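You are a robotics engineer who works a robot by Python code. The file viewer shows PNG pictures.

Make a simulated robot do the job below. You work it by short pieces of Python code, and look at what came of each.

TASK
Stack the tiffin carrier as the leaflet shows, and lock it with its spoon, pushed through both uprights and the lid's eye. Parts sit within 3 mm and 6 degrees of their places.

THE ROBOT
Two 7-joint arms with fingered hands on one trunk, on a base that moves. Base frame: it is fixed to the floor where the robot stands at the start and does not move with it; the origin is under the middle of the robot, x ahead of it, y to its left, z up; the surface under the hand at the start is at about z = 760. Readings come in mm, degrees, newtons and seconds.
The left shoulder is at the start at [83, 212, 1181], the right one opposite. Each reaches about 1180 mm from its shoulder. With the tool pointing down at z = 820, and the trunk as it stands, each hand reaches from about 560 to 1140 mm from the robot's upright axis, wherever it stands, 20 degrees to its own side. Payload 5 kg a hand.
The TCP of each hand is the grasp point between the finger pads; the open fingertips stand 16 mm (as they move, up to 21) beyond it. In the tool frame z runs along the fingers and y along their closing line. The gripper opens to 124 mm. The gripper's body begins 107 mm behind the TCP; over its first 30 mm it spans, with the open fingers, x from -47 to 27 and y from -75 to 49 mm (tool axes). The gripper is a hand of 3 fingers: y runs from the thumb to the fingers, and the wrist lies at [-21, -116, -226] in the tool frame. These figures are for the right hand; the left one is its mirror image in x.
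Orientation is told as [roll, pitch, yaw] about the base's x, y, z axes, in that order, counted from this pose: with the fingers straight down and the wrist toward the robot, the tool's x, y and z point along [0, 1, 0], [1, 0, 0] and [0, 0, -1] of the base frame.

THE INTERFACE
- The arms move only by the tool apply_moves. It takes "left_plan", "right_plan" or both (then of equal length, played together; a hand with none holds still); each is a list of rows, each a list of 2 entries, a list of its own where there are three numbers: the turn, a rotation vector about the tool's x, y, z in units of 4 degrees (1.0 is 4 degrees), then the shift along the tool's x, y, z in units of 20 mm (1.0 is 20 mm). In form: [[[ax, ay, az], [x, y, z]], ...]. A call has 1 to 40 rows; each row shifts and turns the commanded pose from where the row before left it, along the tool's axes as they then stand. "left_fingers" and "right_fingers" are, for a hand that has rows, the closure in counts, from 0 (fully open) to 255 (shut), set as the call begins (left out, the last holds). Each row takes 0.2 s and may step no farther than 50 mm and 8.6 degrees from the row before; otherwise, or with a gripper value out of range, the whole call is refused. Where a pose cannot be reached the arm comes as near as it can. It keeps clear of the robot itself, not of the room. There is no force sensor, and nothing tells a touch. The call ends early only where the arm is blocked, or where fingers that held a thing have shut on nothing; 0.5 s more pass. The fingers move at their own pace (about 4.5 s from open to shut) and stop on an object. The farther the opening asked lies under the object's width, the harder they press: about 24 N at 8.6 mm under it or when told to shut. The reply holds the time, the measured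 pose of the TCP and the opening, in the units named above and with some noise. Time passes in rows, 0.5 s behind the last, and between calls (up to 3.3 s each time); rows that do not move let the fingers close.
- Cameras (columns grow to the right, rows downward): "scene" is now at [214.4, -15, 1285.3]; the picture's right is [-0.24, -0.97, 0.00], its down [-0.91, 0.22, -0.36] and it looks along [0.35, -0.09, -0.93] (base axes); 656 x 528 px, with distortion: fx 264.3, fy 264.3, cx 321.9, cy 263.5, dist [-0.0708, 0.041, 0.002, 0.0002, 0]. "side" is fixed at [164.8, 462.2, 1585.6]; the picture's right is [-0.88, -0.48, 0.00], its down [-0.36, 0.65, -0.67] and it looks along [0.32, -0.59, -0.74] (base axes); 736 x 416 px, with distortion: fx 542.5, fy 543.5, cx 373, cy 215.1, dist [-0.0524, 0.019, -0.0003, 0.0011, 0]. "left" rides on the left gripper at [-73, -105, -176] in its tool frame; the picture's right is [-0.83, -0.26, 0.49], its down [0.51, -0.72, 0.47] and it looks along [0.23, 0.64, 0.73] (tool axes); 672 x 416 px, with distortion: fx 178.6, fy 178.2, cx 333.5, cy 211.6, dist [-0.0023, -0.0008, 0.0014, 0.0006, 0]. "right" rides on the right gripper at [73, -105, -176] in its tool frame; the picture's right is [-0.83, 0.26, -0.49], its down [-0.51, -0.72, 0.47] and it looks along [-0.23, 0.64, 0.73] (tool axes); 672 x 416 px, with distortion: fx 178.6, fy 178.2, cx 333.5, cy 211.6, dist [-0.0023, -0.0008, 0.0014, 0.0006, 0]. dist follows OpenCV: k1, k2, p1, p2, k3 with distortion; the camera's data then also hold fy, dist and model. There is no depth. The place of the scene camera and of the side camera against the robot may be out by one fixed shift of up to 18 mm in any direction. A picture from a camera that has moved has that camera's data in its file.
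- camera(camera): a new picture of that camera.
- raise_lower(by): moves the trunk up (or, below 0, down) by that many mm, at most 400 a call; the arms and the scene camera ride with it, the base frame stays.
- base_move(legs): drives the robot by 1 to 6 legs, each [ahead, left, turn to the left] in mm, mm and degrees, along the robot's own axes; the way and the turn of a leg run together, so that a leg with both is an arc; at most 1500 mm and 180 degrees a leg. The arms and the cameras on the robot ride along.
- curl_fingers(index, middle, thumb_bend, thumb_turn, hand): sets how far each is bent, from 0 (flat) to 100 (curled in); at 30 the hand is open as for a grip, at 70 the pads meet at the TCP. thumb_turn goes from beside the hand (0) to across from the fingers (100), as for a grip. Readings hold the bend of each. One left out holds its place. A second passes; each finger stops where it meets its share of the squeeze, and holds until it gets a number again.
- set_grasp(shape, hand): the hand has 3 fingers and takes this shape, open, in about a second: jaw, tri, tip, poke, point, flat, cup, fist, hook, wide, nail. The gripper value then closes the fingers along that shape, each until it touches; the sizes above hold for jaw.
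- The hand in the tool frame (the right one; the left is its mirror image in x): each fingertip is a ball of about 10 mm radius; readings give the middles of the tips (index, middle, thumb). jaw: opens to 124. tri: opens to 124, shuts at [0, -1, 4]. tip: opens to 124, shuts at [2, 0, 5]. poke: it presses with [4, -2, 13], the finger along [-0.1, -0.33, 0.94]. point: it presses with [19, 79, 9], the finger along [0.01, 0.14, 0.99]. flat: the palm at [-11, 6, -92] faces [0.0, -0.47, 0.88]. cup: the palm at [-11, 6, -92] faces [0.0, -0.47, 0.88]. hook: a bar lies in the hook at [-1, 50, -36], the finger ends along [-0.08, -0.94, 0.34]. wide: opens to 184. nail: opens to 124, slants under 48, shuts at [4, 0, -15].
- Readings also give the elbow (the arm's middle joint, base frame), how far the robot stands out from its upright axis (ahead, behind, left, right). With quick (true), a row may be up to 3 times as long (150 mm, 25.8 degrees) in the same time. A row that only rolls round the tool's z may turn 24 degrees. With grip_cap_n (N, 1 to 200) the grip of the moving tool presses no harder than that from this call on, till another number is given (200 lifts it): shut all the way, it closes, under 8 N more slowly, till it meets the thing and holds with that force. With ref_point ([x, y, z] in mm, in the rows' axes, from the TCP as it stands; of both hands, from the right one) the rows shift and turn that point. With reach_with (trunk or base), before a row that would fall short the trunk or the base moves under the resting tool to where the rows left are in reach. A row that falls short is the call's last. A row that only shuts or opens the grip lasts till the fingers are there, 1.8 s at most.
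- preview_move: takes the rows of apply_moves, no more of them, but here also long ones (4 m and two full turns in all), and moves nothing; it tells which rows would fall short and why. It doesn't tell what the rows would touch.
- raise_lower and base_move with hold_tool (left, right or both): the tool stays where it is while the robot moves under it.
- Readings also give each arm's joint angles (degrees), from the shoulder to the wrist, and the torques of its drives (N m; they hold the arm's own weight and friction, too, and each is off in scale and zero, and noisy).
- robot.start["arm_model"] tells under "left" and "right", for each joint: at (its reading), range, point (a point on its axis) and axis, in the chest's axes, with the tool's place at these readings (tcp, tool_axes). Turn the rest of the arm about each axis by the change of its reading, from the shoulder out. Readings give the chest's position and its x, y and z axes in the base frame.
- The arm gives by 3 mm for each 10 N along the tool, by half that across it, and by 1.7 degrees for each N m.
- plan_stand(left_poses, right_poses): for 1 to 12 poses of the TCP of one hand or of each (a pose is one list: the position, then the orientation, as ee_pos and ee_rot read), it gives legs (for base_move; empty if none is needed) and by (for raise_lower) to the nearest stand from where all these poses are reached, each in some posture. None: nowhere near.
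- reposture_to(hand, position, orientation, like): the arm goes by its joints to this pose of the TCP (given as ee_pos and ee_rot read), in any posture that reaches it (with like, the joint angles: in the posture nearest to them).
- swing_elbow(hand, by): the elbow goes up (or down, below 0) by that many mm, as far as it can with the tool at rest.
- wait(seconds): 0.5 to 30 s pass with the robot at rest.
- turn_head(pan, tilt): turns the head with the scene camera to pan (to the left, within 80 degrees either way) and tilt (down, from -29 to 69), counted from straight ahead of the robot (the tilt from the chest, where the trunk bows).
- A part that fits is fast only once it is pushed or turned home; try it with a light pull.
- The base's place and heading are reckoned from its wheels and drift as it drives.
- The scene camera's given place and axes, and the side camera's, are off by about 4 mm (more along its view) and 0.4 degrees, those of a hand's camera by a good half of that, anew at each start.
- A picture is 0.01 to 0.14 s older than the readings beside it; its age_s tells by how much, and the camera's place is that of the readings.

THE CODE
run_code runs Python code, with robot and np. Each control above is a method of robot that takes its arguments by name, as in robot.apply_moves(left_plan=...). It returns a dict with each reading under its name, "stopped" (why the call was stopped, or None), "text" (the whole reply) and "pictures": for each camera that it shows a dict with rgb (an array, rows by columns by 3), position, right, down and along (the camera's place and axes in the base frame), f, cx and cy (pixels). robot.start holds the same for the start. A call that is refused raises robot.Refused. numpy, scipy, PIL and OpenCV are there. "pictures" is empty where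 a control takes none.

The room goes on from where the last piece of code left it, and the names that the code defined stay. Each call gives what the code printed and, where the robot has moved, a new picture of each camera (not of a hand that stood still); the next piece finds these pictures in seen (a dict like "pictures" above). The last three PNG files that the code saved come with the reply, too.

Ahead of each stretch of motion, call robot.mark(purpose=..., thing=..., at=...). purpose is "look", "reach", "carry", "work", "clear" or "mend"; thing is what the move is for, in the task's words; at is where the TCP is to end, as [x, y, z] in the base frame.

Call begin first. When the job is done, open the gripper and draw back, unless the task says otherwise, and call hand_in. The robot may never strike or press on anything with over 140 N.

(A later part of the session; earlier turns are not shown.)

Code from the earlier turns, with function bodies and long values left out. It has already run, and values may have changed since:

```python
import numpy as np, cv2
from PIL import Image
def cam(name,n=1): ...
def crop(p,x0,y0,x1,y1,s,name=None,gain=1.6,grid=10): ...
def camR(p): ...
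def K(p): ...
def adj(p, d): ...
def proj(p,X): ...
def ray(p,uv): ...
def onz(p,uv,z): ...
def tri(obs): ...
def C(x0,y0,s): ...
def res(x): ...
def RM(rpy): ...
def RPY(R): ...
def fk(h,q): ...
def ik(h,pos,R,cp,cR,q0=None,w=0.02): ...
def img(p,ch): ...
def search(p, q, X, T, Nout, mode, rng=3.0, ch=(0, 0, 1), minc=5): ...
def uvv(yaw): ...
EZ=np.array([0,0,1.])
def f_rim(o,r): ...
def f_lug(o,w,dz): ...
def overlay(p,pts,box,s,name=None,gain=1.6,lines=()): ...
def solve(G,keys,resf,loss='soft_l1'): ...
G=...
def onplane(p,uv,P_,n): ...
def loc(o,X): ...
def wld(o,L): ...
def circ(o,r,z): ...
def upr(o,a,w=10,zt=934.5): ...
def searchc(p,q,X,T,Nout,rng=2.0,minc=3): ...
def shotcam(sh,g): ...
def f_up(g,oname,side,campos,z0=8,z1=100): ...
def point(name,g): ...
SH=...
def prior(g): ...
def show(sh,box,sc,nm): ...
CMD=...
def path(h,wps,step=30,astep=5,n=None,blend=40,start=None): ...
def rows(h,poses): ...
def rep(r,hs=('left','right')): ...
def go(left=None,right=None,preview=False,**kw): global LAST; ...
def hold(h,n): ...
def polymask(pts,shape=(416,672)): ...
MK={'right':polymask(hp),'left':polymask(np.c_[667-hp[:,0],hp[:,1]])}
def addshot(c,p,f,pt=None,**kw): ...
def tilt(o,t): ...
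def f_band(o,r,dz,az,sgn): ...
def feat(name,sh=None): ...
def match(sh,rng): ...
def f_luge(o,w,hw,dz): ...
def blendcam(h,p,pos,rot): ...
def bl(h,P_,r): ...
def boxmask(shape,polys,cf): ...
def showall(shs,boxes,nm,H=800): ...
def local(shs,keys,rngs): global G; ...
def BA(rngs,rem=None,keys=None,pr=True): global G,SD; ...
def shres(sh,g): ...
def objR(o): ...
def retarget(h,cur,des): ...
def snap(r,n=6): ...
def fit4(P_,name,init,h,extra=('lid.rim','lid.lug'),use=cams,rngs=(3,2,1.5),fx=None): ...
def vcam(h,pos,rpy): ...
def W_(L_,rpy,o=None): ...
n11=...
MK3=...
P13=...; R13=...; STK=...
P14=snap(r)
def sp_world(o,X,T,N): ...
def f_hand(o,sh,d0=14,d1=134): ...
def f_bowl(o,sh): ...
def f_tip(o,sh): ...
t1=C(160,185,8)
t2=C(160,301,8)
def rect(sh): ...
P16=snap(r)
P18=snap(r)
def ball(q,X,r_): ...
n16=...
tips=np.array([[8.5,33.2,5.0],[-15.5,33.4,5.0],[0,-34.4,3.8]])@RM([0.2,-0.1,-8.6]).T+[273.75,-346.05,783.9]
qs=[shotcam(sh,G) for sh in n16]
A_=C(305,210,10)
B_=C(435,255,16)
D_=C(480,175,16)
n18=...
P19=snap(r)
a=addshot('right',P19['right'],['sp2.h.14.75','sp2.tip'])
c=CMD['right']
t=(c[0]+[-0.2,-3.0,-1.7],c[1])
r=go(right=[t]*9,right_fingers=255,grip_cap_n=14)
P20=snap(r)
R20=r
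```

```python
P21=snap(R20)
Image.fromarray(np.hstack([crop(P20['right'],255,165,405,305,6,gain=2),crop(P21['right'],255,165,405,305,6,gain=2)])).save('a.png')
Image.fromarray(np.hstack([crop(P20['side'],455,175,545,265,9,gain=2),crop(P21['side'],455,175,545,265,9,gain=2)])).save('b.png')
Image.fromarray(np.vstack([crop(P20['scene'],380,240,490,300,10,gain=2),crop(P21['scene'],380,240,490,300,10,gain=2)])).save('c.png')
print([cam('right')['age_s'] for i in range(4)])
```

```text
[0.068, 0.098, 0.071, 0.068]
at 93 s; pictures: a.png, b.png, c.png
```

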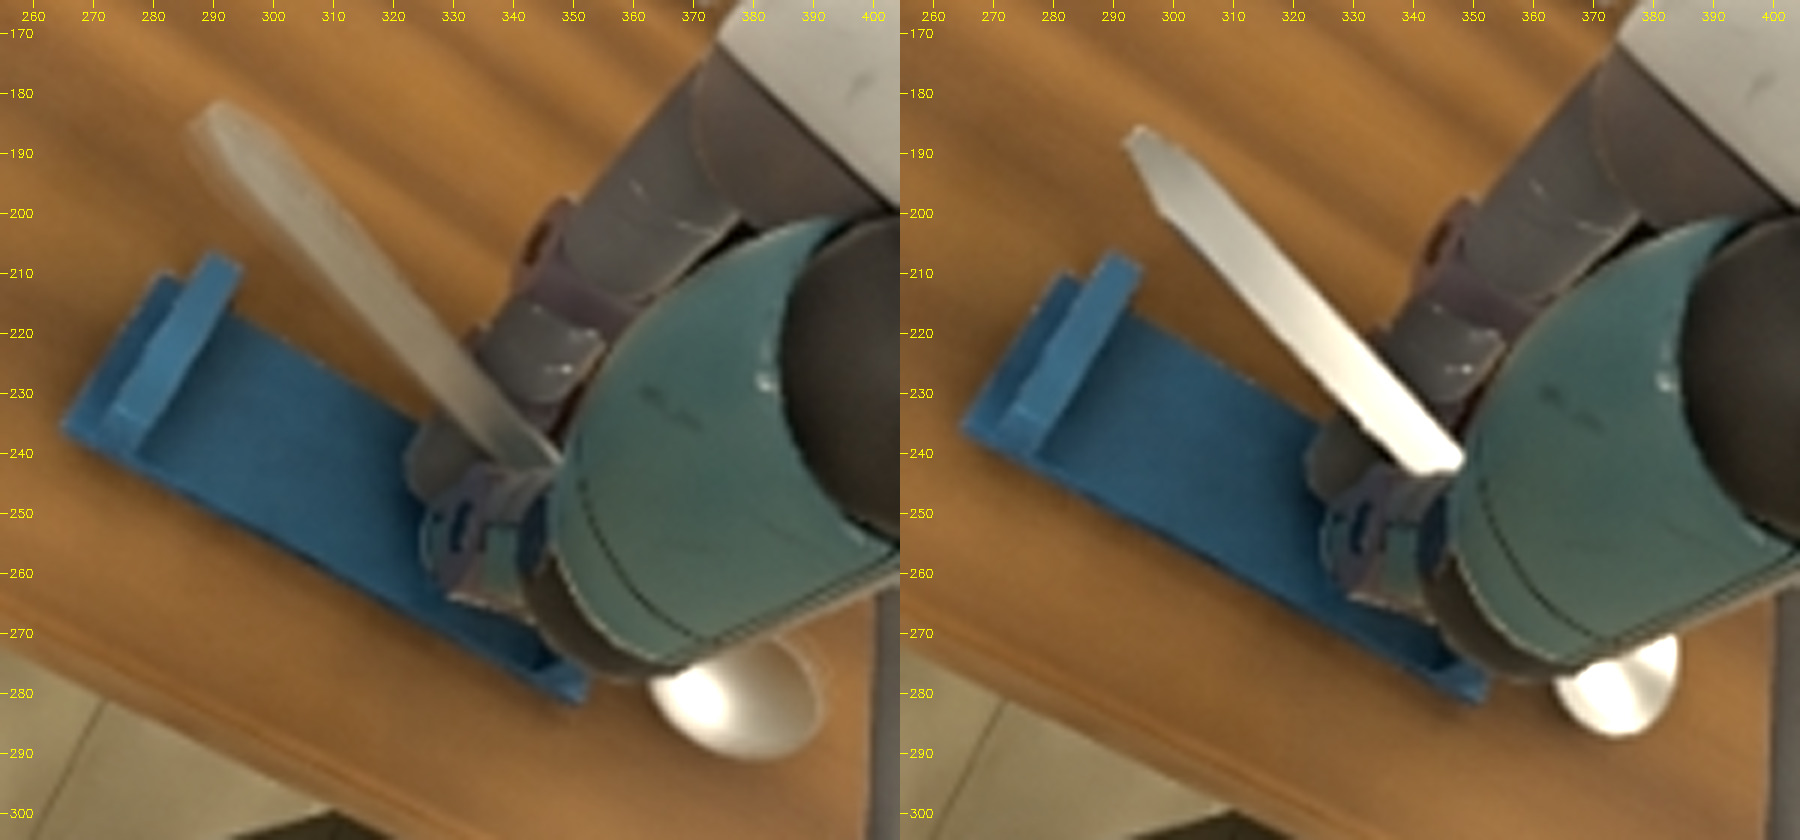

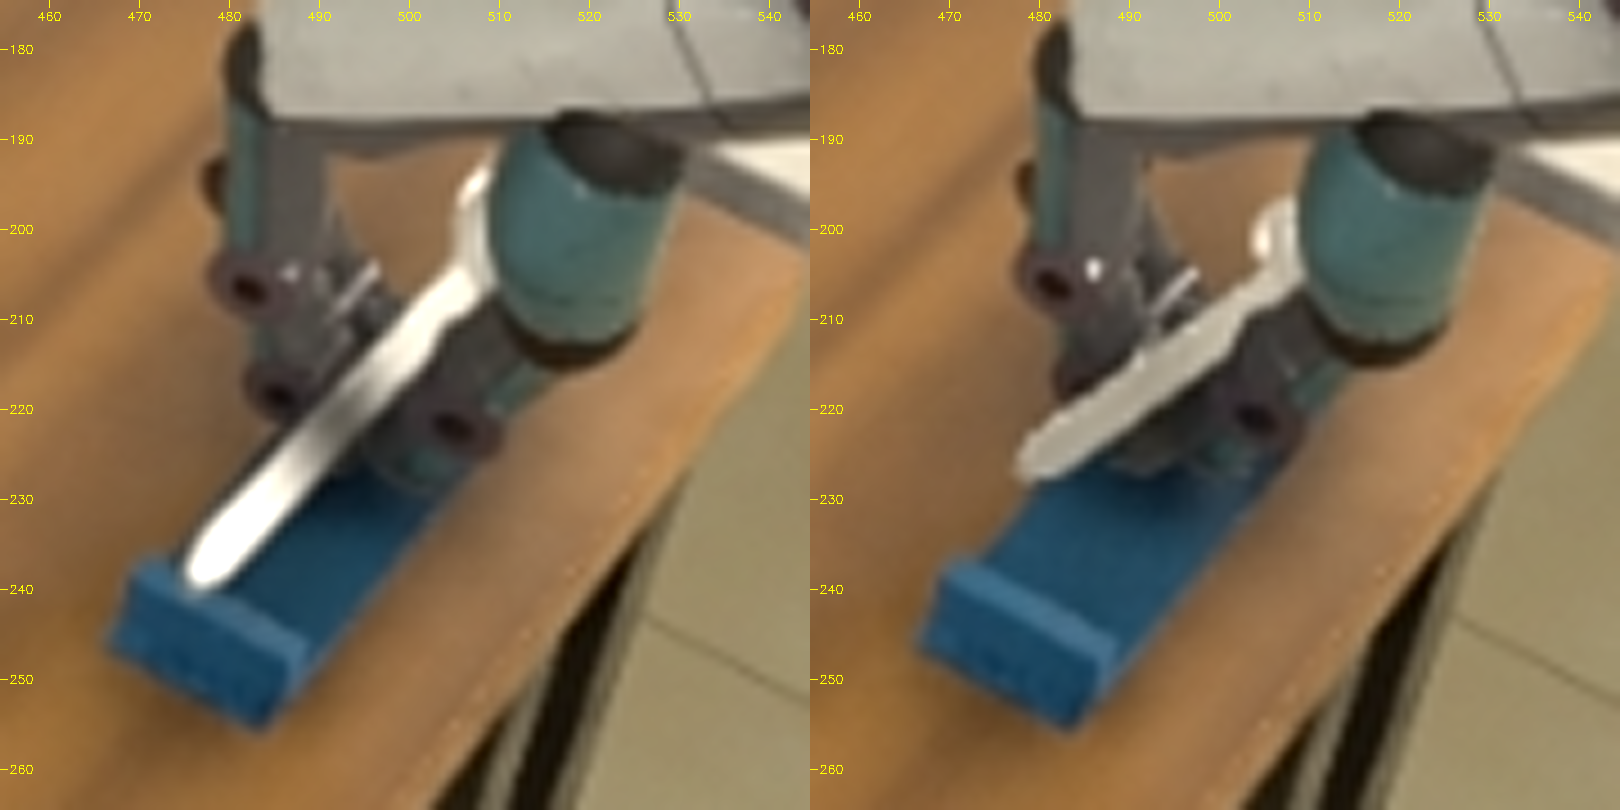

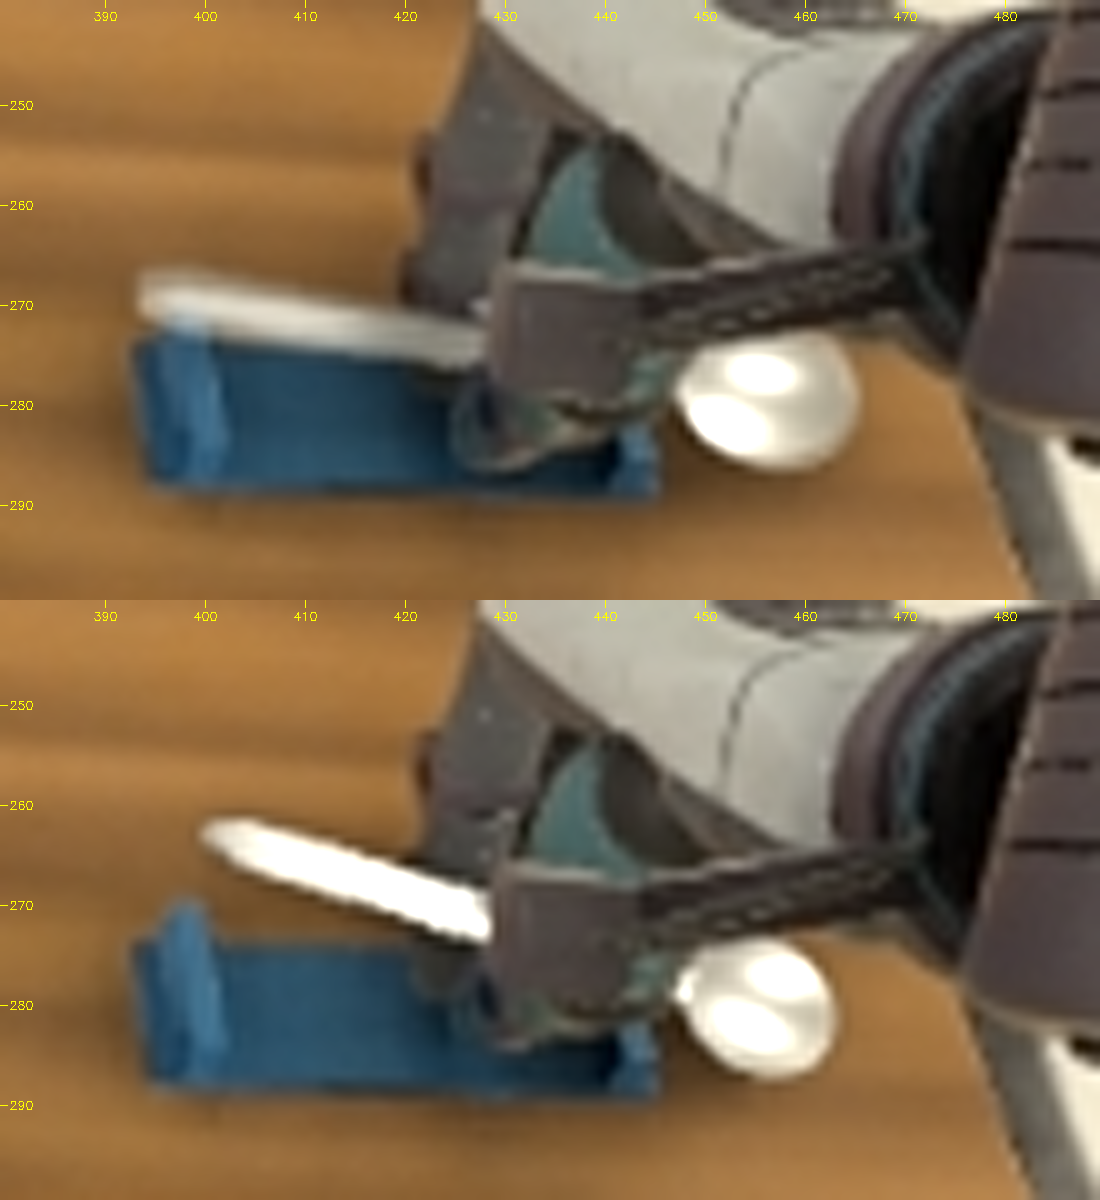

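```python
n21=[addshot('right',P21['right'],['sp3.h.14.90','sp3.bowl','sp3.tip'],mask=polymask([[322,243],[348,241],[358,212],[400,195],[671,195],[671,415],[520,415],[415,265],[385,271],[362,279],[340,275],[322,262]])),
addshot('scene',P21['scene'],['sp3.h.14.80','sp3.bowl','sp3.tip']+STK,mask=polymask([[428,240],[480,240],[480,272],[447,274],[440,285],[428,285]])),addshot('side',P21['side'],['sp3.h.14.100','sp3.tip'])]
qs=[shotcam(sh,G) for sh in n21]
X,e=tri([(qs[0],C(255,165,6)(232,133)),(qs[1],C(380,240,10)(202,232)),(qs[2],C(455,175,9)(210,472))]);print(X,e,loc(G['sp2'],X))
u,v=uvv(82.2);rv=-v*20-u*20
G['sp3']=np.r_[X,80,rv[:2]]
local(n21,['sp3'],[6,4,3,2,1.5])
R=objR(G['sp3']);print('axis',R[:,0],'pitch',np.degrees(np.arcsin(R[2,0])),'roll',np.degrees(np.arcsin(R[2,1])))
print(loc(G['sp2'],[G['sp3'][:3]-d*R[:,0] for d in(0,80,100,110,120,130,140,160,184)]).round(1))
print(loc(G['sp2'],np.array(R20['right_fingertips'])@RM(R20['right_ee_rot']).T+R20['right_ee_pos']).round(1))
showall(n21,[(255,165,405,305),(380,240,490,300),(455,175,545,265)],'a.png',H=560)
```

```text
[ 298.41329659 -209.31056248  830.61549616] [array([-0.6,  0.6]), array([ 0.1, -0.4]), array([0., 0.])] [[-16.39000905  -6.74069478 830.61549616]]
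cost 19.9 244
sp3 [ 298.11 -209.82  830.44   75.1    15.37  -31.56] [0.38 0.72 0.93 0.32 0.46 1.22]
s59 [ 0.01  0.95  0.37 -0.02 -0.04  0.05] [0.54 0.68 0.9  0.11 0.11 0.11]
s60 [-0.2  -0.3  -0.05 -0.01  0.02 -0.02] [0.82 0.8  0.78 0.07 0.07 0.04]
axis [0.15011053 0.9142936  0.3762101 ] pitch 22.099124473457127 roll -25.781288392095195
[[ -16.9   -6.5  830.4]
 [ -91.    -4.6  800.3]
 [-109.6   -4.1  792.8]
 [-118.8   -3.8  789.1]
 [-128.1   -3.6  785.3]
 [-137.3   -3.3  781.5]
 [-146.6   -3.1  777.8]
 [-165.1   -2.6  770.2]
 [-187.4   -2.   761.2]]
[[ -86.1  -10.7  778.3]
 [-111.3   -8.   778.3]
 [ -95.5    8.8  779.8]]
at 93 s; pictures: none, as the robot has not moved
```

```python
robot.mark(purpose="mend",thing="spoon",at=[281,-287,786])
r=go(right=hold('right',1),right_fingers=215)
P22=snap(r,3);R22=r
Image.fromarray(np.hstack([crop(P22['right'],255,165,405,305,5,gain=2),crop(P22['side'],450,165,550,265,7)])).save('a.png')
```

```text
t 94.3 stopped None chest [-185.2, 31.6, 1191.2]
right [281.1, -286.6, 783.4] [-0.2, -0.1, -7.7] err [-0.3  0.6  0.1] [-0.21 -0.07  0.1 ] w 19.1 elbow [-93.1, -640.1, 1094.1] 
   q [95.3, 69.5, -88.1, 135.0, 31.2, -68.2, 75.6] tq [23.86, 11.72, 16.97, 5.14, -1.04, 0.42, -0.08] 
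   tips [[7.8, 19.2, 5.1], [-14.4, 18.5, 4.7], [0.2, -22.1, 2.8]] [63.0, 64.0, 63.0, 100.0]
at 95 s; pictures: scene, right, side, a.png
```

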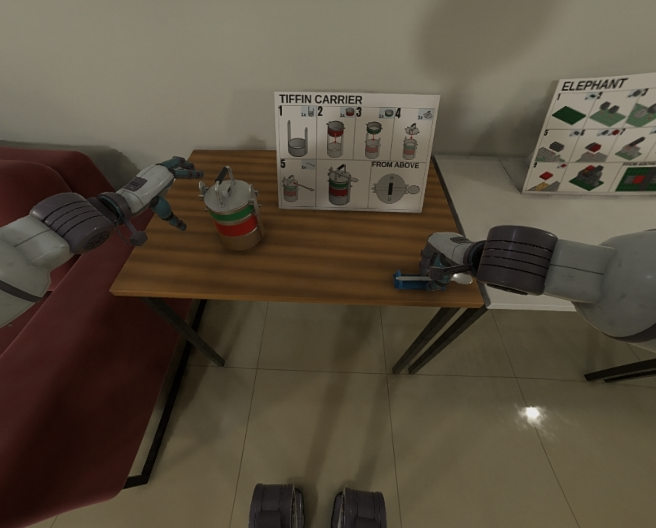

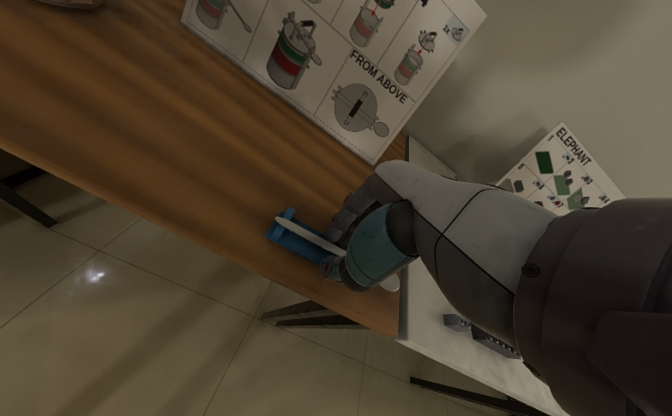

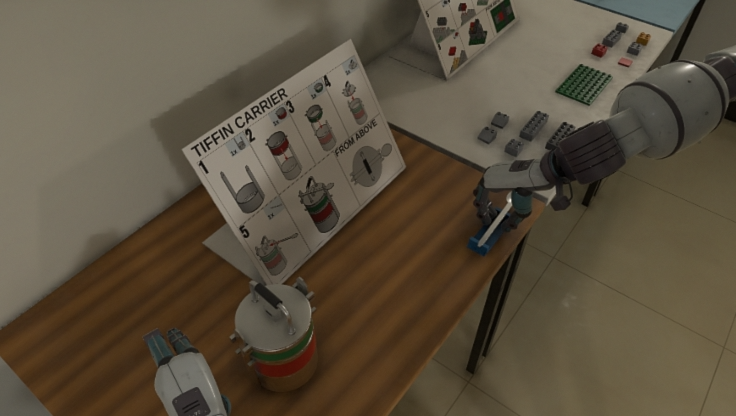

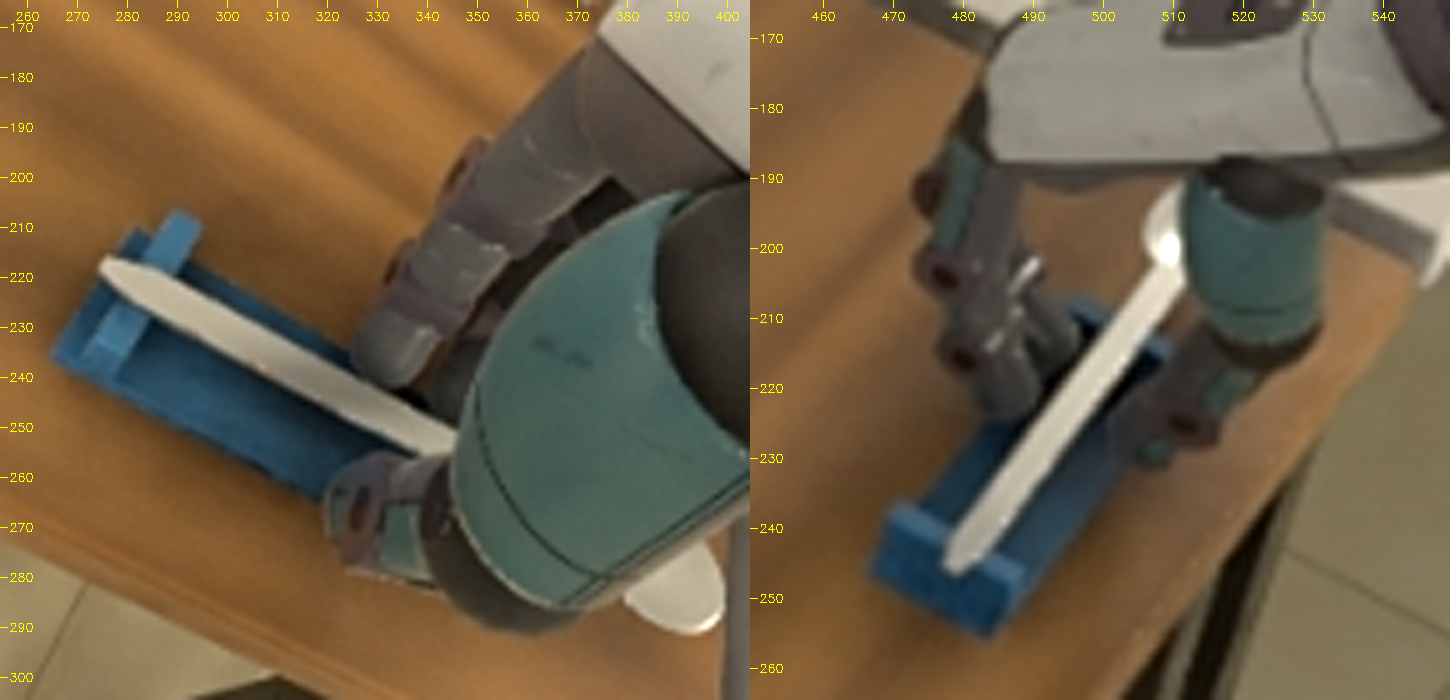

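```python
P22=snap(R22,6)
mr=polymask([[324,240],[345,195],[375,155],[671,195],[671,415],[520,415],[415,265],[392,272],[378,286],[362,293],[340,285],[318,275],[318,255],[345,255],[345,248]])
msn=polymask([[428,240],[480,240],[480,273],[447,275],[444,285],[428,285]])
G['sp4']=np.r_[G['sp2'][:3]-14*uvv(82.2)[0],82.5]
n22=[addshot('right',P22['right'],['sp4.h.14.70','sp4.bowl','sp4.tip'],mask=mr),addshot('scene',P22['scene'],['sp4.h.14.70','sp4.bowl','sp4.tip']+STK,mask=msn),addshot('side',P22['side'],['sp4.h','sp4.tip'])]
local(n22,['sp4'],[3,2,1.5])
print(loc(G['sp'],G['sp4'][:3]).round(1))
print(loc(G['sp4'],np.array([[8.4,19.2,5],[-15.4,18.8,4.9],[0,-21.8,3.5]])@RM(R22['right_ee_rot']).T+R22['right_ee_pos']).round(1))
showall(n22,[(255,195,405,305),(380,250,480,300),(455,175,545,265)],'a.png',H=450)
q=shotcam(n22[2],G)
Image.fromarray(np.hstack([crop(P22['side'],470,195,530,240,16,gain=3.5,grid=5),crop(P14['left'],350,40,440,130,8,gain=3.5)])).save('b.png')
```

```text
cost 16.1 239
sp4 [ 289.67 -208.24  781.76   83.3 ] [0.25 0.62 0.78 0.1 ]
s62 [-0.24  0.67  0.04 -0.02 -0.02 -0.03] [0.56 0.6  0.79 0.11 0.11 0.09]
s63 [ 0.1  -0.3   0.32 -0.01 -0.01 -0.03] [0.81 0.8  0.59 0.07 0.07 0.04]
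[[-17.4   4.3 781.8]]
[[-70.8 -20.  778.4]
 [-94.6 -19.2 778.6]
 [-78.5  21.2 779.9]]
at 98 s; pictures: a.png, b.png
```

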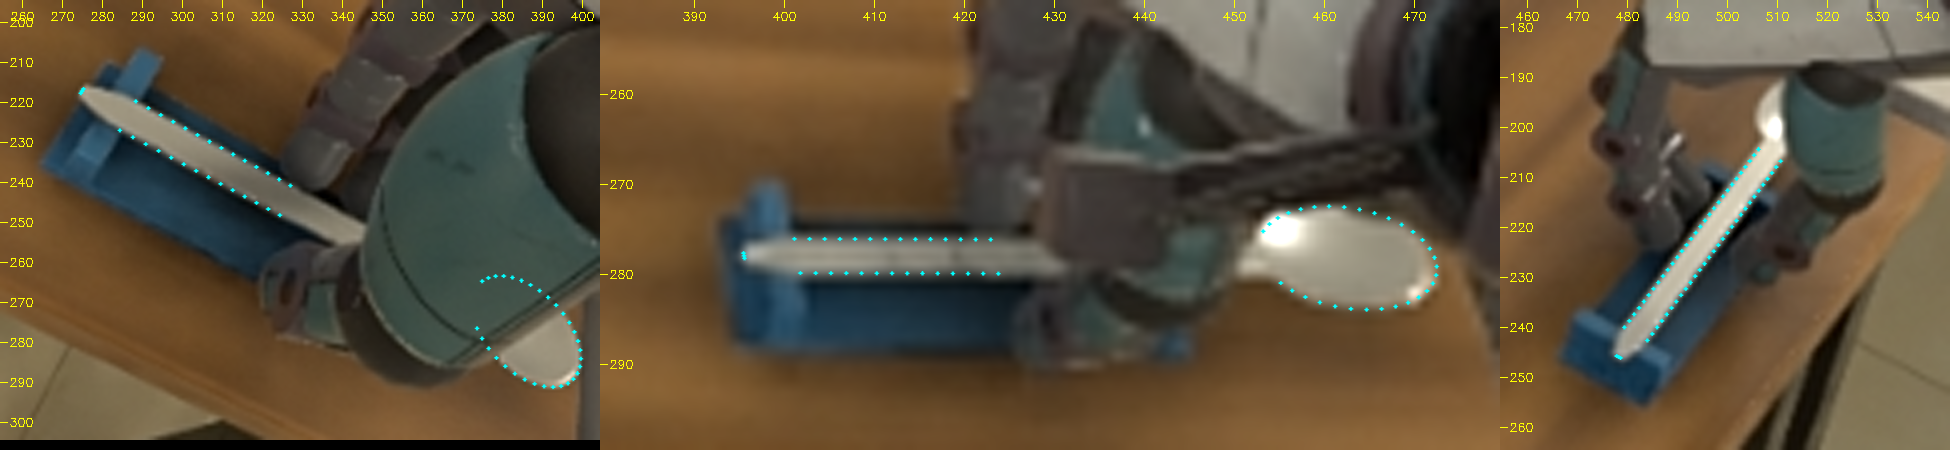

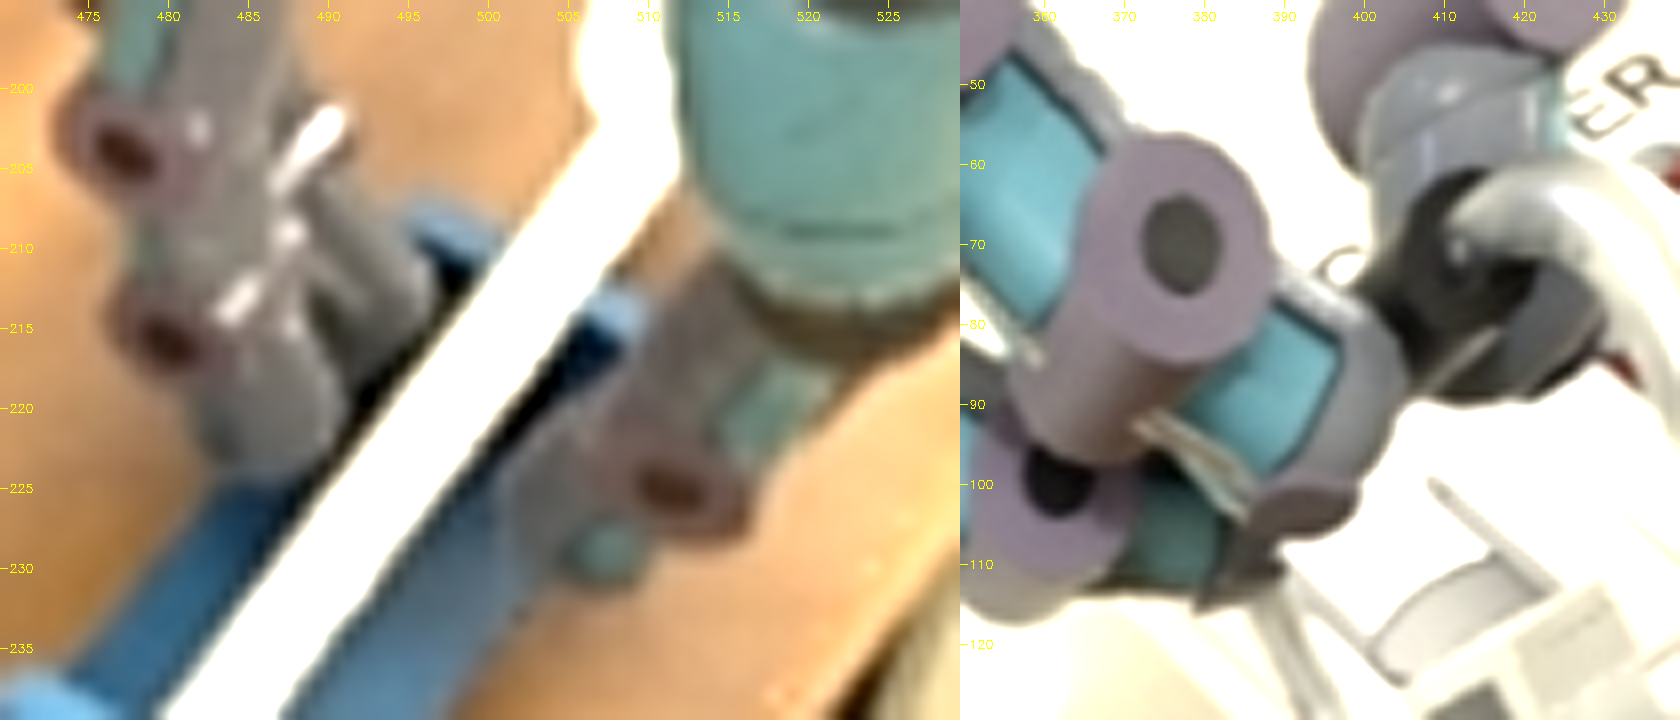

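```python
q=shotcam(n11[0],G);cs=[]
for P_,pos,rot,tp,b in [(P14,[482.3,162.2,958.6],[0.8,0,79.5],[[9,12.5,5],[-15,11.8,4.3],[0.5,-17.5,2.8]],(350,30,450,130)),(P13,R13['right_ee_pos'],R13['right_ee_rot'],[[8.5,13,5.3],[-15.3,12,4.4],[0,-17.5,3.1]],(310,0,410,100))]:
    tips=np.array(tp)@RM(rot).T+pos;print(loc(G['frame3'],tips).round(1))
    cs.append(overlay(P_['left'],[(proj(q,tips),(255,0,255))],b,9,gain=2.2,lines=[(ball(q,t,9),(0,255,255)) for t in tips]+[(proj(q,[tips[0],tips[0]+5*EZ]),(255,255,0))]))
Image.fromarray(np.hstack(cs)).save('a.png')
```

```text
[[ 13.1  10.7 953.7]
 [ 13.7 -13.3 954.1]
 [-16.4   0.5 955.8]]
[[  14.6    9.8 1005.3]
 [  13.4  -14.  1006.1]
 [ -16.     1.5 1007.4]]
at 98 s; pictures: a.png
```

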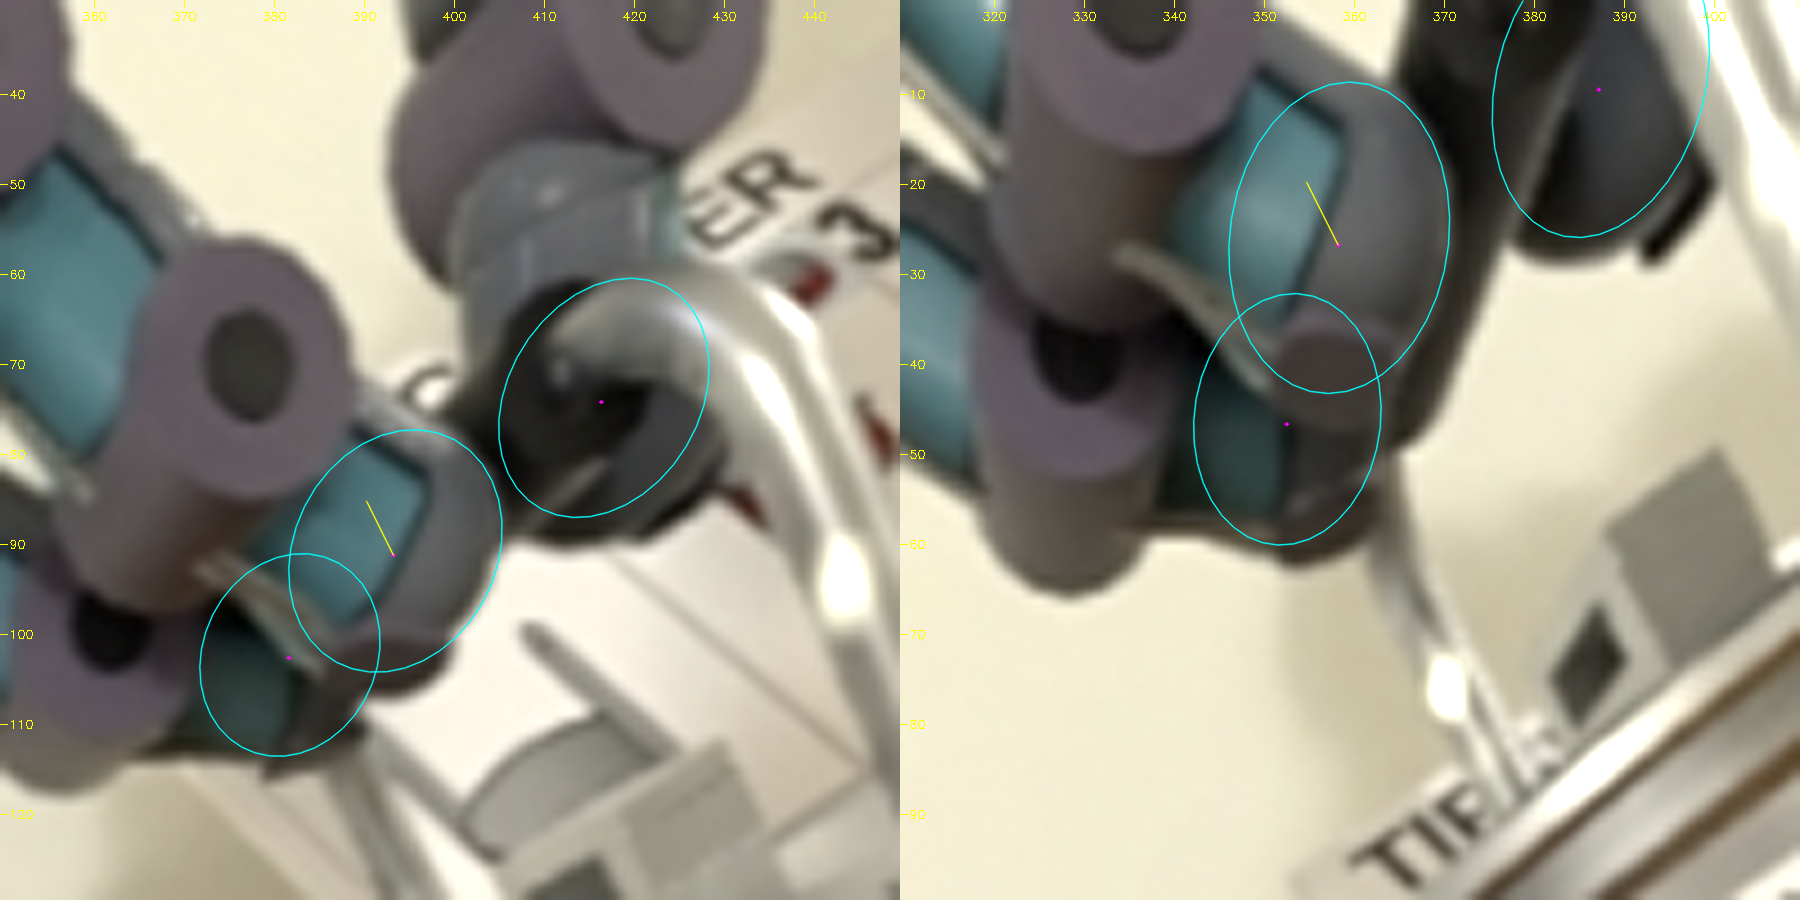

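```python
c=CMD['right'][0]
r=go(right=path('right',[[c[0],c[1]+0.5,786.2,0.1,-3,-6.8]],n=2))
ez=r['right_ee_pos'][2]-786.2
if abs(ez)>0.7:
    c=CMD['right'];r=go(right=[(c[0]-[0,0,ez],c[1])])
r=go(right=hold('right',1),right_fingers=255,grip_cap_n=7)
R23=r;pa=cam('right',2);P23=snap(r,4)
Image.fromarray(np.hstack([crop(pa,255,195,405,305,5,gain=2),crop(P23['right'],255,195,405,305,5,gain=2)])).save('a.png')
crop(P23['side'],460,180,540,260,10,'b.png',gain=2);
```

```text
t 100.3 stopped None chest [-185.5, 31.5, 1191.2]
right [281.6, -284.6, 785.3] [-0.2, -3.0, -6.9] err [ 0.2  2.1 -0.9] [-0.3   0.04 -0.12] w 19.2 elbow [-102.2, -640.1, 1089.0] 
   q [94.2, 70.3, -88.2, 136.2, 26.9, -67.0, 76.8] tq [22.95, 12.43, 16.92, 5.67, -1.11, 0.52, -0.09] 
   tips [[7.8, 19.2, 5.1], [-14.4, 18.5, 4.7], [0.2, -22.1, 2.8]] [63.0, 64.0, 63.0, 100.0]
t 100.8 stopped None chest [-185.3, 31.6, 1191.2]
right [281.3, -285.1, 786.3] [-0.2, -3.0, -6.9] err [-0.1  1.6 -0.8] [-0.3   0.04 -0.12] w 19.2 elbow [-102.2, -640.1, 1089.0] 
   q [94.3, 70.4, -88.1, 136.2, 27.0, -67.0, 76.7] tq [23.55, 12.77, 16.67, 5.31, -1.02, 0.37, -0.12] 
   tips [[7.8, 19.2, 5.1], [-14.4, 18.5, 4.7], [0.2, -22.1, 2.8]] [63.0, 64.0, 63.0, 100.0]
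t 102.3 stopped None chest [-185.2, 31.6, 1191.2]
right [281.4, -285.1, 786.3] [-0.2, -3.0, -7.0] err [-0.   1.6 -0.8] [-0.3   0.04 -0.22] w 5.7 elbow [-102.2, -640.1, 1089.0] 
   q [94.3, 70.4, -88.1, 136.2, 27.1, -67.0, 76.7] tq [23.36, 11.78, 16.76, 5.16, -1.09, 0.37, -0.09] 
   tips [[9.2, 10.9, 5.5], [-16.3, 11.7, 4.6], [0.5, -15.1, 2.3]] [69.0, 69.0, 67.0, 100.0]
at 103 s; pictures: scene, right, side, a.png, b.png
```

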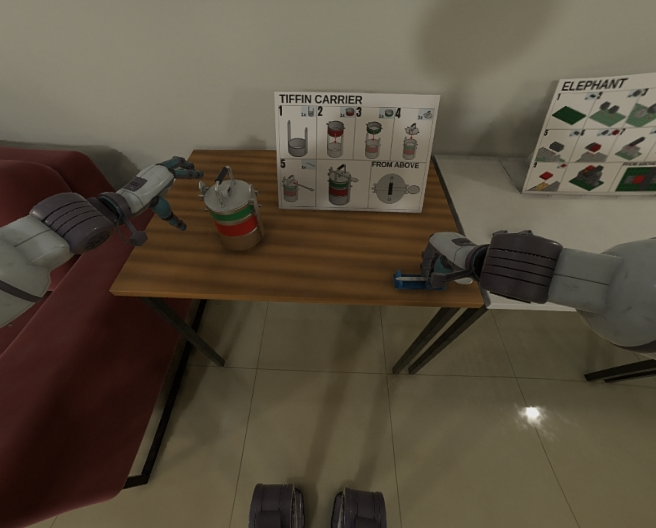

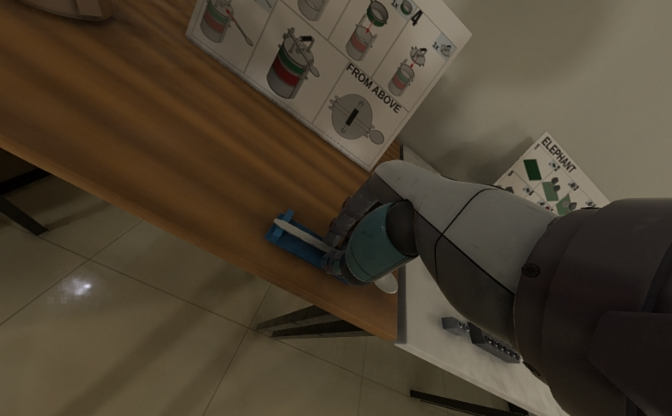

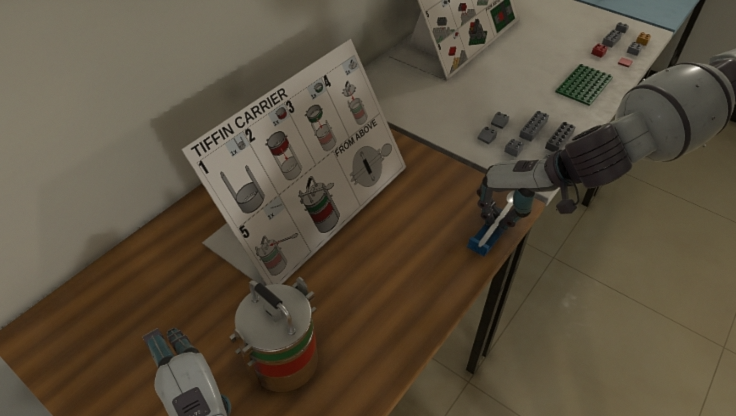

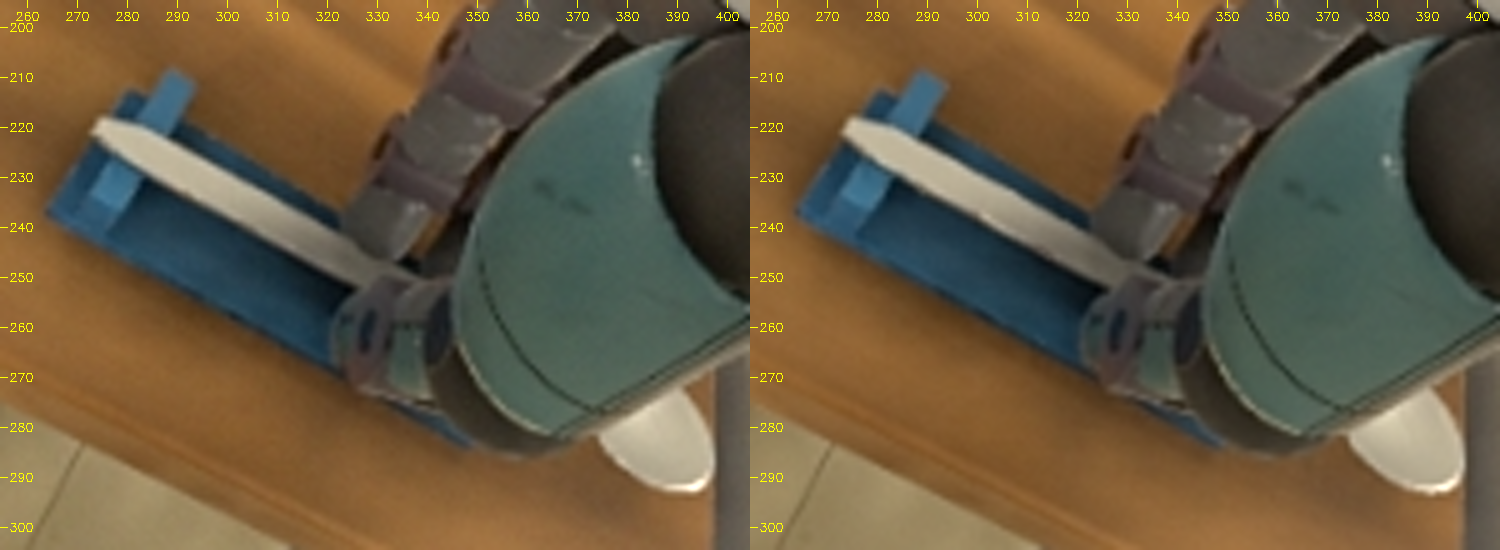

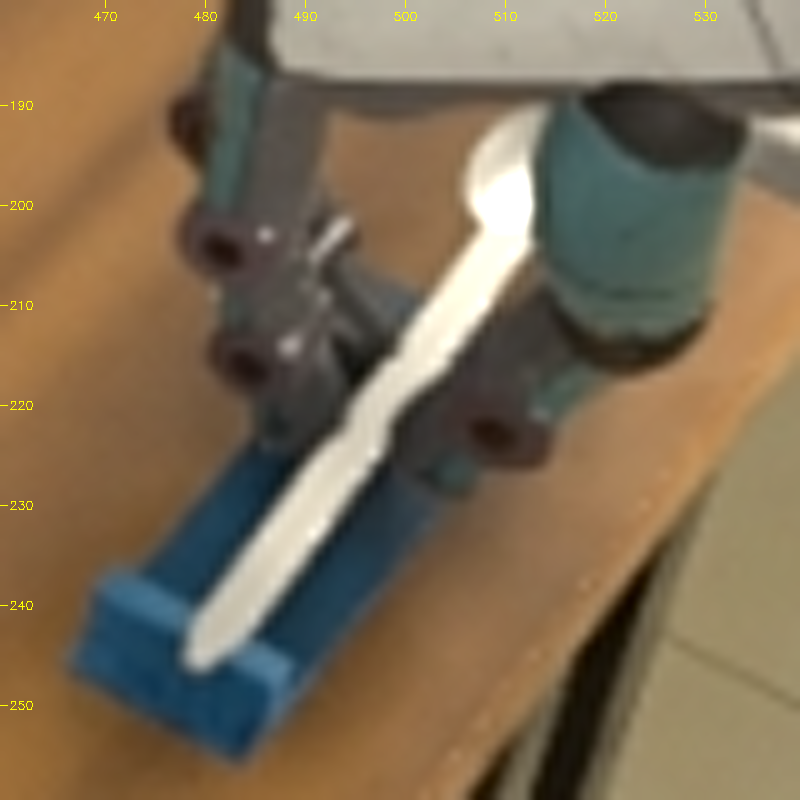

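```python
pb=cam('right',2)
def tipshift(p1,p2,box=(268,212,305,242)):
    x0,y0,x1,y1=box;o=[]
    for p in(p1,p2):
        a=p['f32'][y0:y1,x0:x1];w=np.clip((a[:,:,0]-45)/30,0,1)*np.clip((a[:,:,2]-35)/20,0,1);ys,xs=np.mgrid[y0:y1,x0:x1];o.append([(w*xs).sum()/w.sum(),(w*ys).sum()/w.sum(),w.sum()])
    return np.round(np.diff(o,axis=0)[0],2)
d=tipshift(P23['right'],pb);print(d)
if np.abs(d[:2]).max()<1.5:
    c=CMD['right'];u4=uvv(83.3)[0];e=list(RPY(c[1]))
    r=go(right=path('right',[list(c[0]+5*u4+[1,0,3.5])+e,list(c[0]+19*u4+[2,0,3.5])+e],n=4,blend=3))
    P24=snap(r,3);R24=r;print(tipshift(pb,P24['right']))
    Image.fromarray(np.hstack([crop(pb,255,195,405,305,5,gain=2),crop(P24['right'],255,195,405,305,5,gain=2)])).save('a.png')
    crop(P24['side'],460,180,540,260,10,'b.png',gain=2);
else: crop(pb,255,195,405,305,5,'a.png',gain=2)
```

```text
[ 0.11 -0.01 -0.58]
t 106.2 stopped None chest [-185.1, 31.6, 1191.2]
right [285.5, -266.2, 790.3] [-0.1, -3.0, -7.0] err [-0.1  1.6 -0.3] [-0.2   0.02 -0.21] w 5.6 elbow [-84.5, -631.5, 1085.8] 
   q [94.2, 67.8, -87.5, 136.6, 27.0, -69.8, 77.8] tq [24.38, 11.57, 16.86, 5.4, -1.2, 0.39, -0.1] 
   tips [[9.2, 10.9, 5.5], [-16.3, 11.7, 4.6], [0.5, -15.1, 2.3]] [69.0, 69.0, 67.0, 100.0]
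[ 0.52 -1.84 -3.88]
at 107 s; pictures: scene, right, side, a.png, b.png
```

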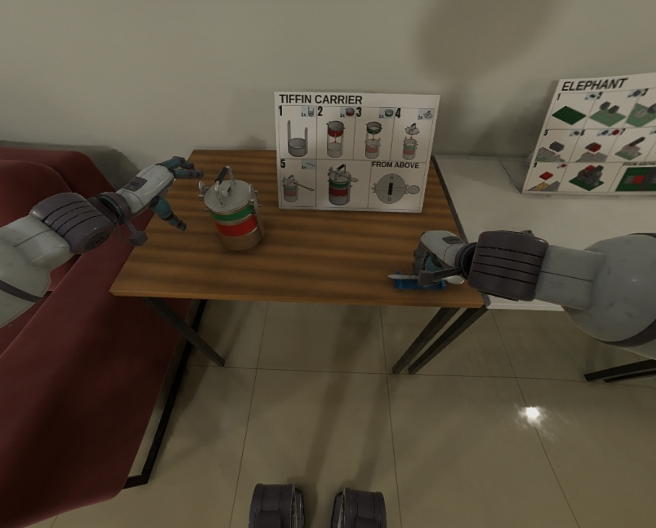

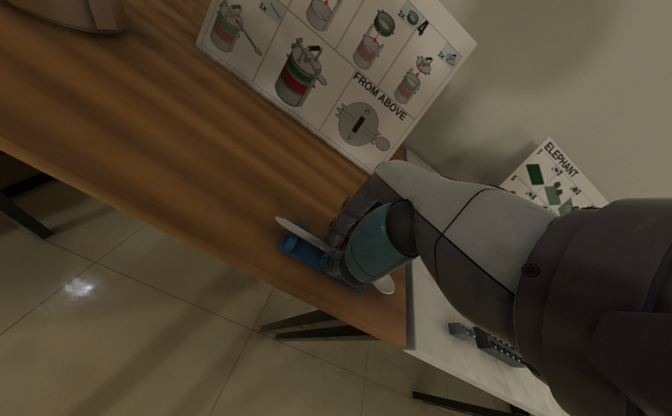

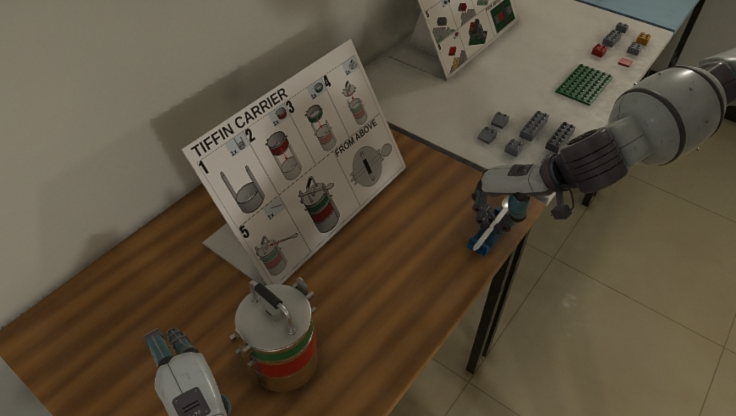

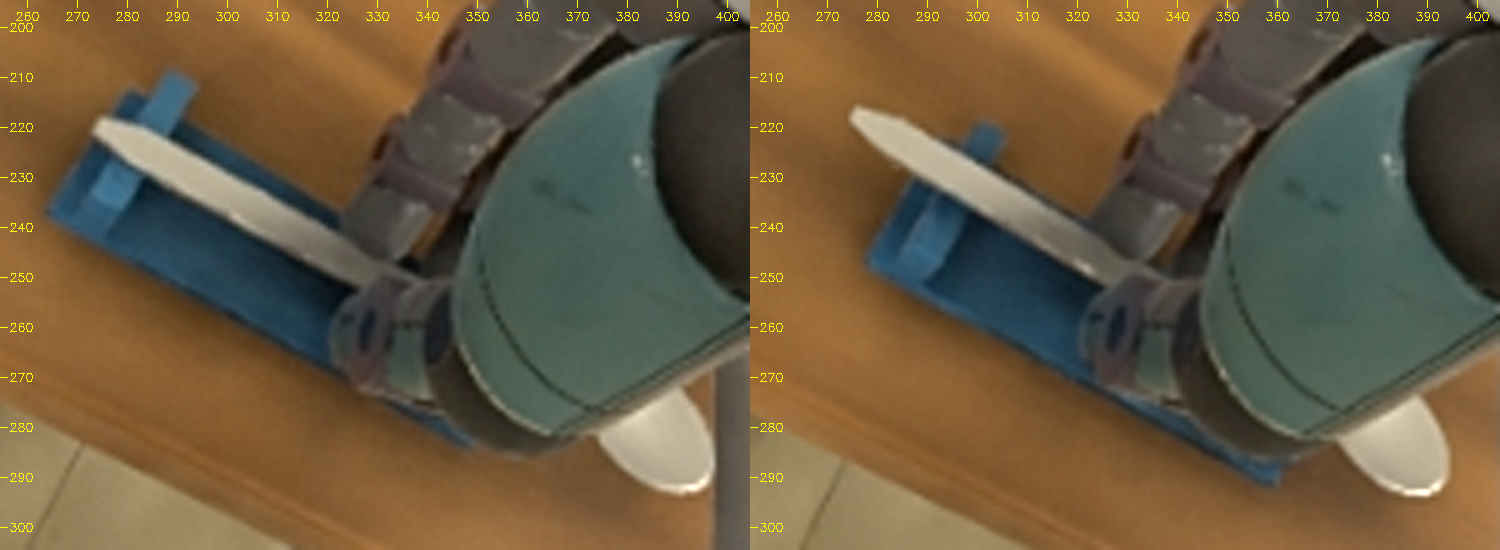

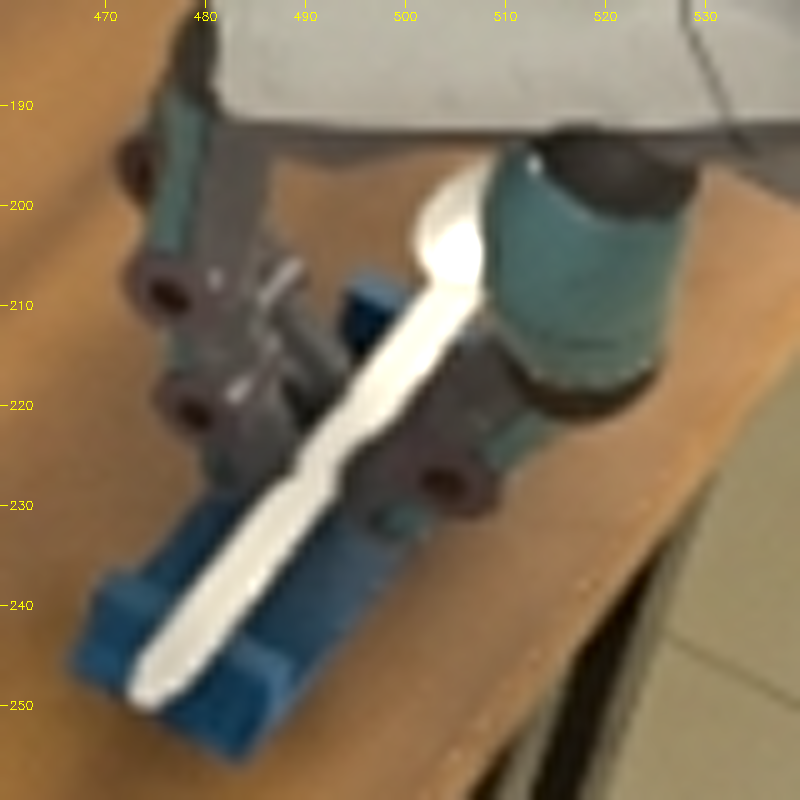

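```python
P25=snap(R24,4);print(tipshift(P24['right'],P25['right']))
mr=polymask([[320,242],[345,195],[375,155],[671,195],[671,415],[520,415],[415,265],[392,273],[374,285],[362,290],[340,282],[319,272],[319,252]])
def spinfo(k):
    R=objR(G[k]);print(k,'tip',G[k][:3].round(1),'yaw %.2f pitch %.2f roll %.1f'%(np.degrees(np.arctan2(R[1,0],R[0,0])),np.degrees(np.arcsin(R[2,0])),np.degrees(np.arcsin(R[2,1]))),'z at 82,129',[(G[k][2]-d*R[2,0]).round(1) for d in(82,129)])
for nm,P_,init in [('sp5',P23,np.r_[G['sp4'],0,0]),('sp6',P24,np.r_[G['sp4']+[4.2,19,8,0],3,0]),('sp7',P25,np.r_[G['sp4']+[4.2,19,8,0],3,0])]:
    G[nm]=init
    n_=[addshot('right',P_['right'],[nm+'.h.14.66',nm+'.bowl',nm+'.tip'],mask=mr),addshot('scene',P_['scene'],[nm+'.h.14.60',nm+'.tip']+STK),addshot('side',P_['side'],[nm+'.h.14.64',nm+'.h.108.134',nm+'.tip'])]
    local(n_,[nm],[3,2,1.5]);spinfo(nm)
showall(n_,[(255,195,405,305),(380,250,480,300),(455,175,545,265)],'a.png',H=450)
Image.fromarray(np.hstack([crop(P24['right'],255,195,405,305,5,gain=2),crop(P25['right'],255,195,405,305,5,gain=2)])).save('b.png')
```

```text
[-0.03 -0.03  0.64]
cost 11.4 196
sp5 [ 288.09 -207.94  782.16   83.74    0.08   -0.63] [0.34 0.74 1.04 0.21 0.42 1.09]
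s65 [ 0.21  0.39  0.21 -0.01  0.01 -0.01] [0.64 0.65 0.88 0.11 0.11 0.11]
s66 [ 0.09 -0.27  0.19  0.    0.   -0.05] [0.82 0.8  0.8  0.07 0.07 0.05]
sp5 tip [ 288.1 -207.9  782.2] yaw 83.74 pitch 0.15 roll -0.6 z at 82,129 [np.float64(781.9), np.float64(781.8)]
cost 13.9 196
sp6 [ 292.46 -188.43  789.67   83.63    3.21    0.08] [0.35 0.73 1.05 0.22 0.41 1.05]
s68 [ 0.35  0.53  0.45  0.    0.01 -0.06] [0.64 0.66 0.93 0.11 0.11 0.12]
s69 [ 0.12 -0.45  0.3   0.    0.01 -0.1 ] [0.82 0.82 0.83 0.08 0.07 0.05]
sp6 tip [ 292.5 -188.4  789.7] yaw 83.62 pitch 3.18 roll 0.4 z at 82,129 [np.float64(785.1), np.float64(782.5)]
cost 15.7 195
sp7 [ 292.49 -188.87  789.36   83.52    3.12    0.09] [0.36 0.78 1.09 0.23 0.42 1.05]
s71 [ 0.63  0.82  0.5  -0.01  0.03 -0.04] [0.68 0.7  0.94 0.11 0.11 0.11]
s72 [-0.02 -0.38  0.68 -0.01 -0.01 -0.04] [0.82 0.81 0.9  0.08 0.07 0.05]
sp7 tip [ 292.5 -188.9  789.4] yaw 83.51 pitch 3.09 roll 0.4 z at 82,129 [np.float64(784.9), np.float64(782.4)]
at 109 s; pictures: a.png, b.png
```

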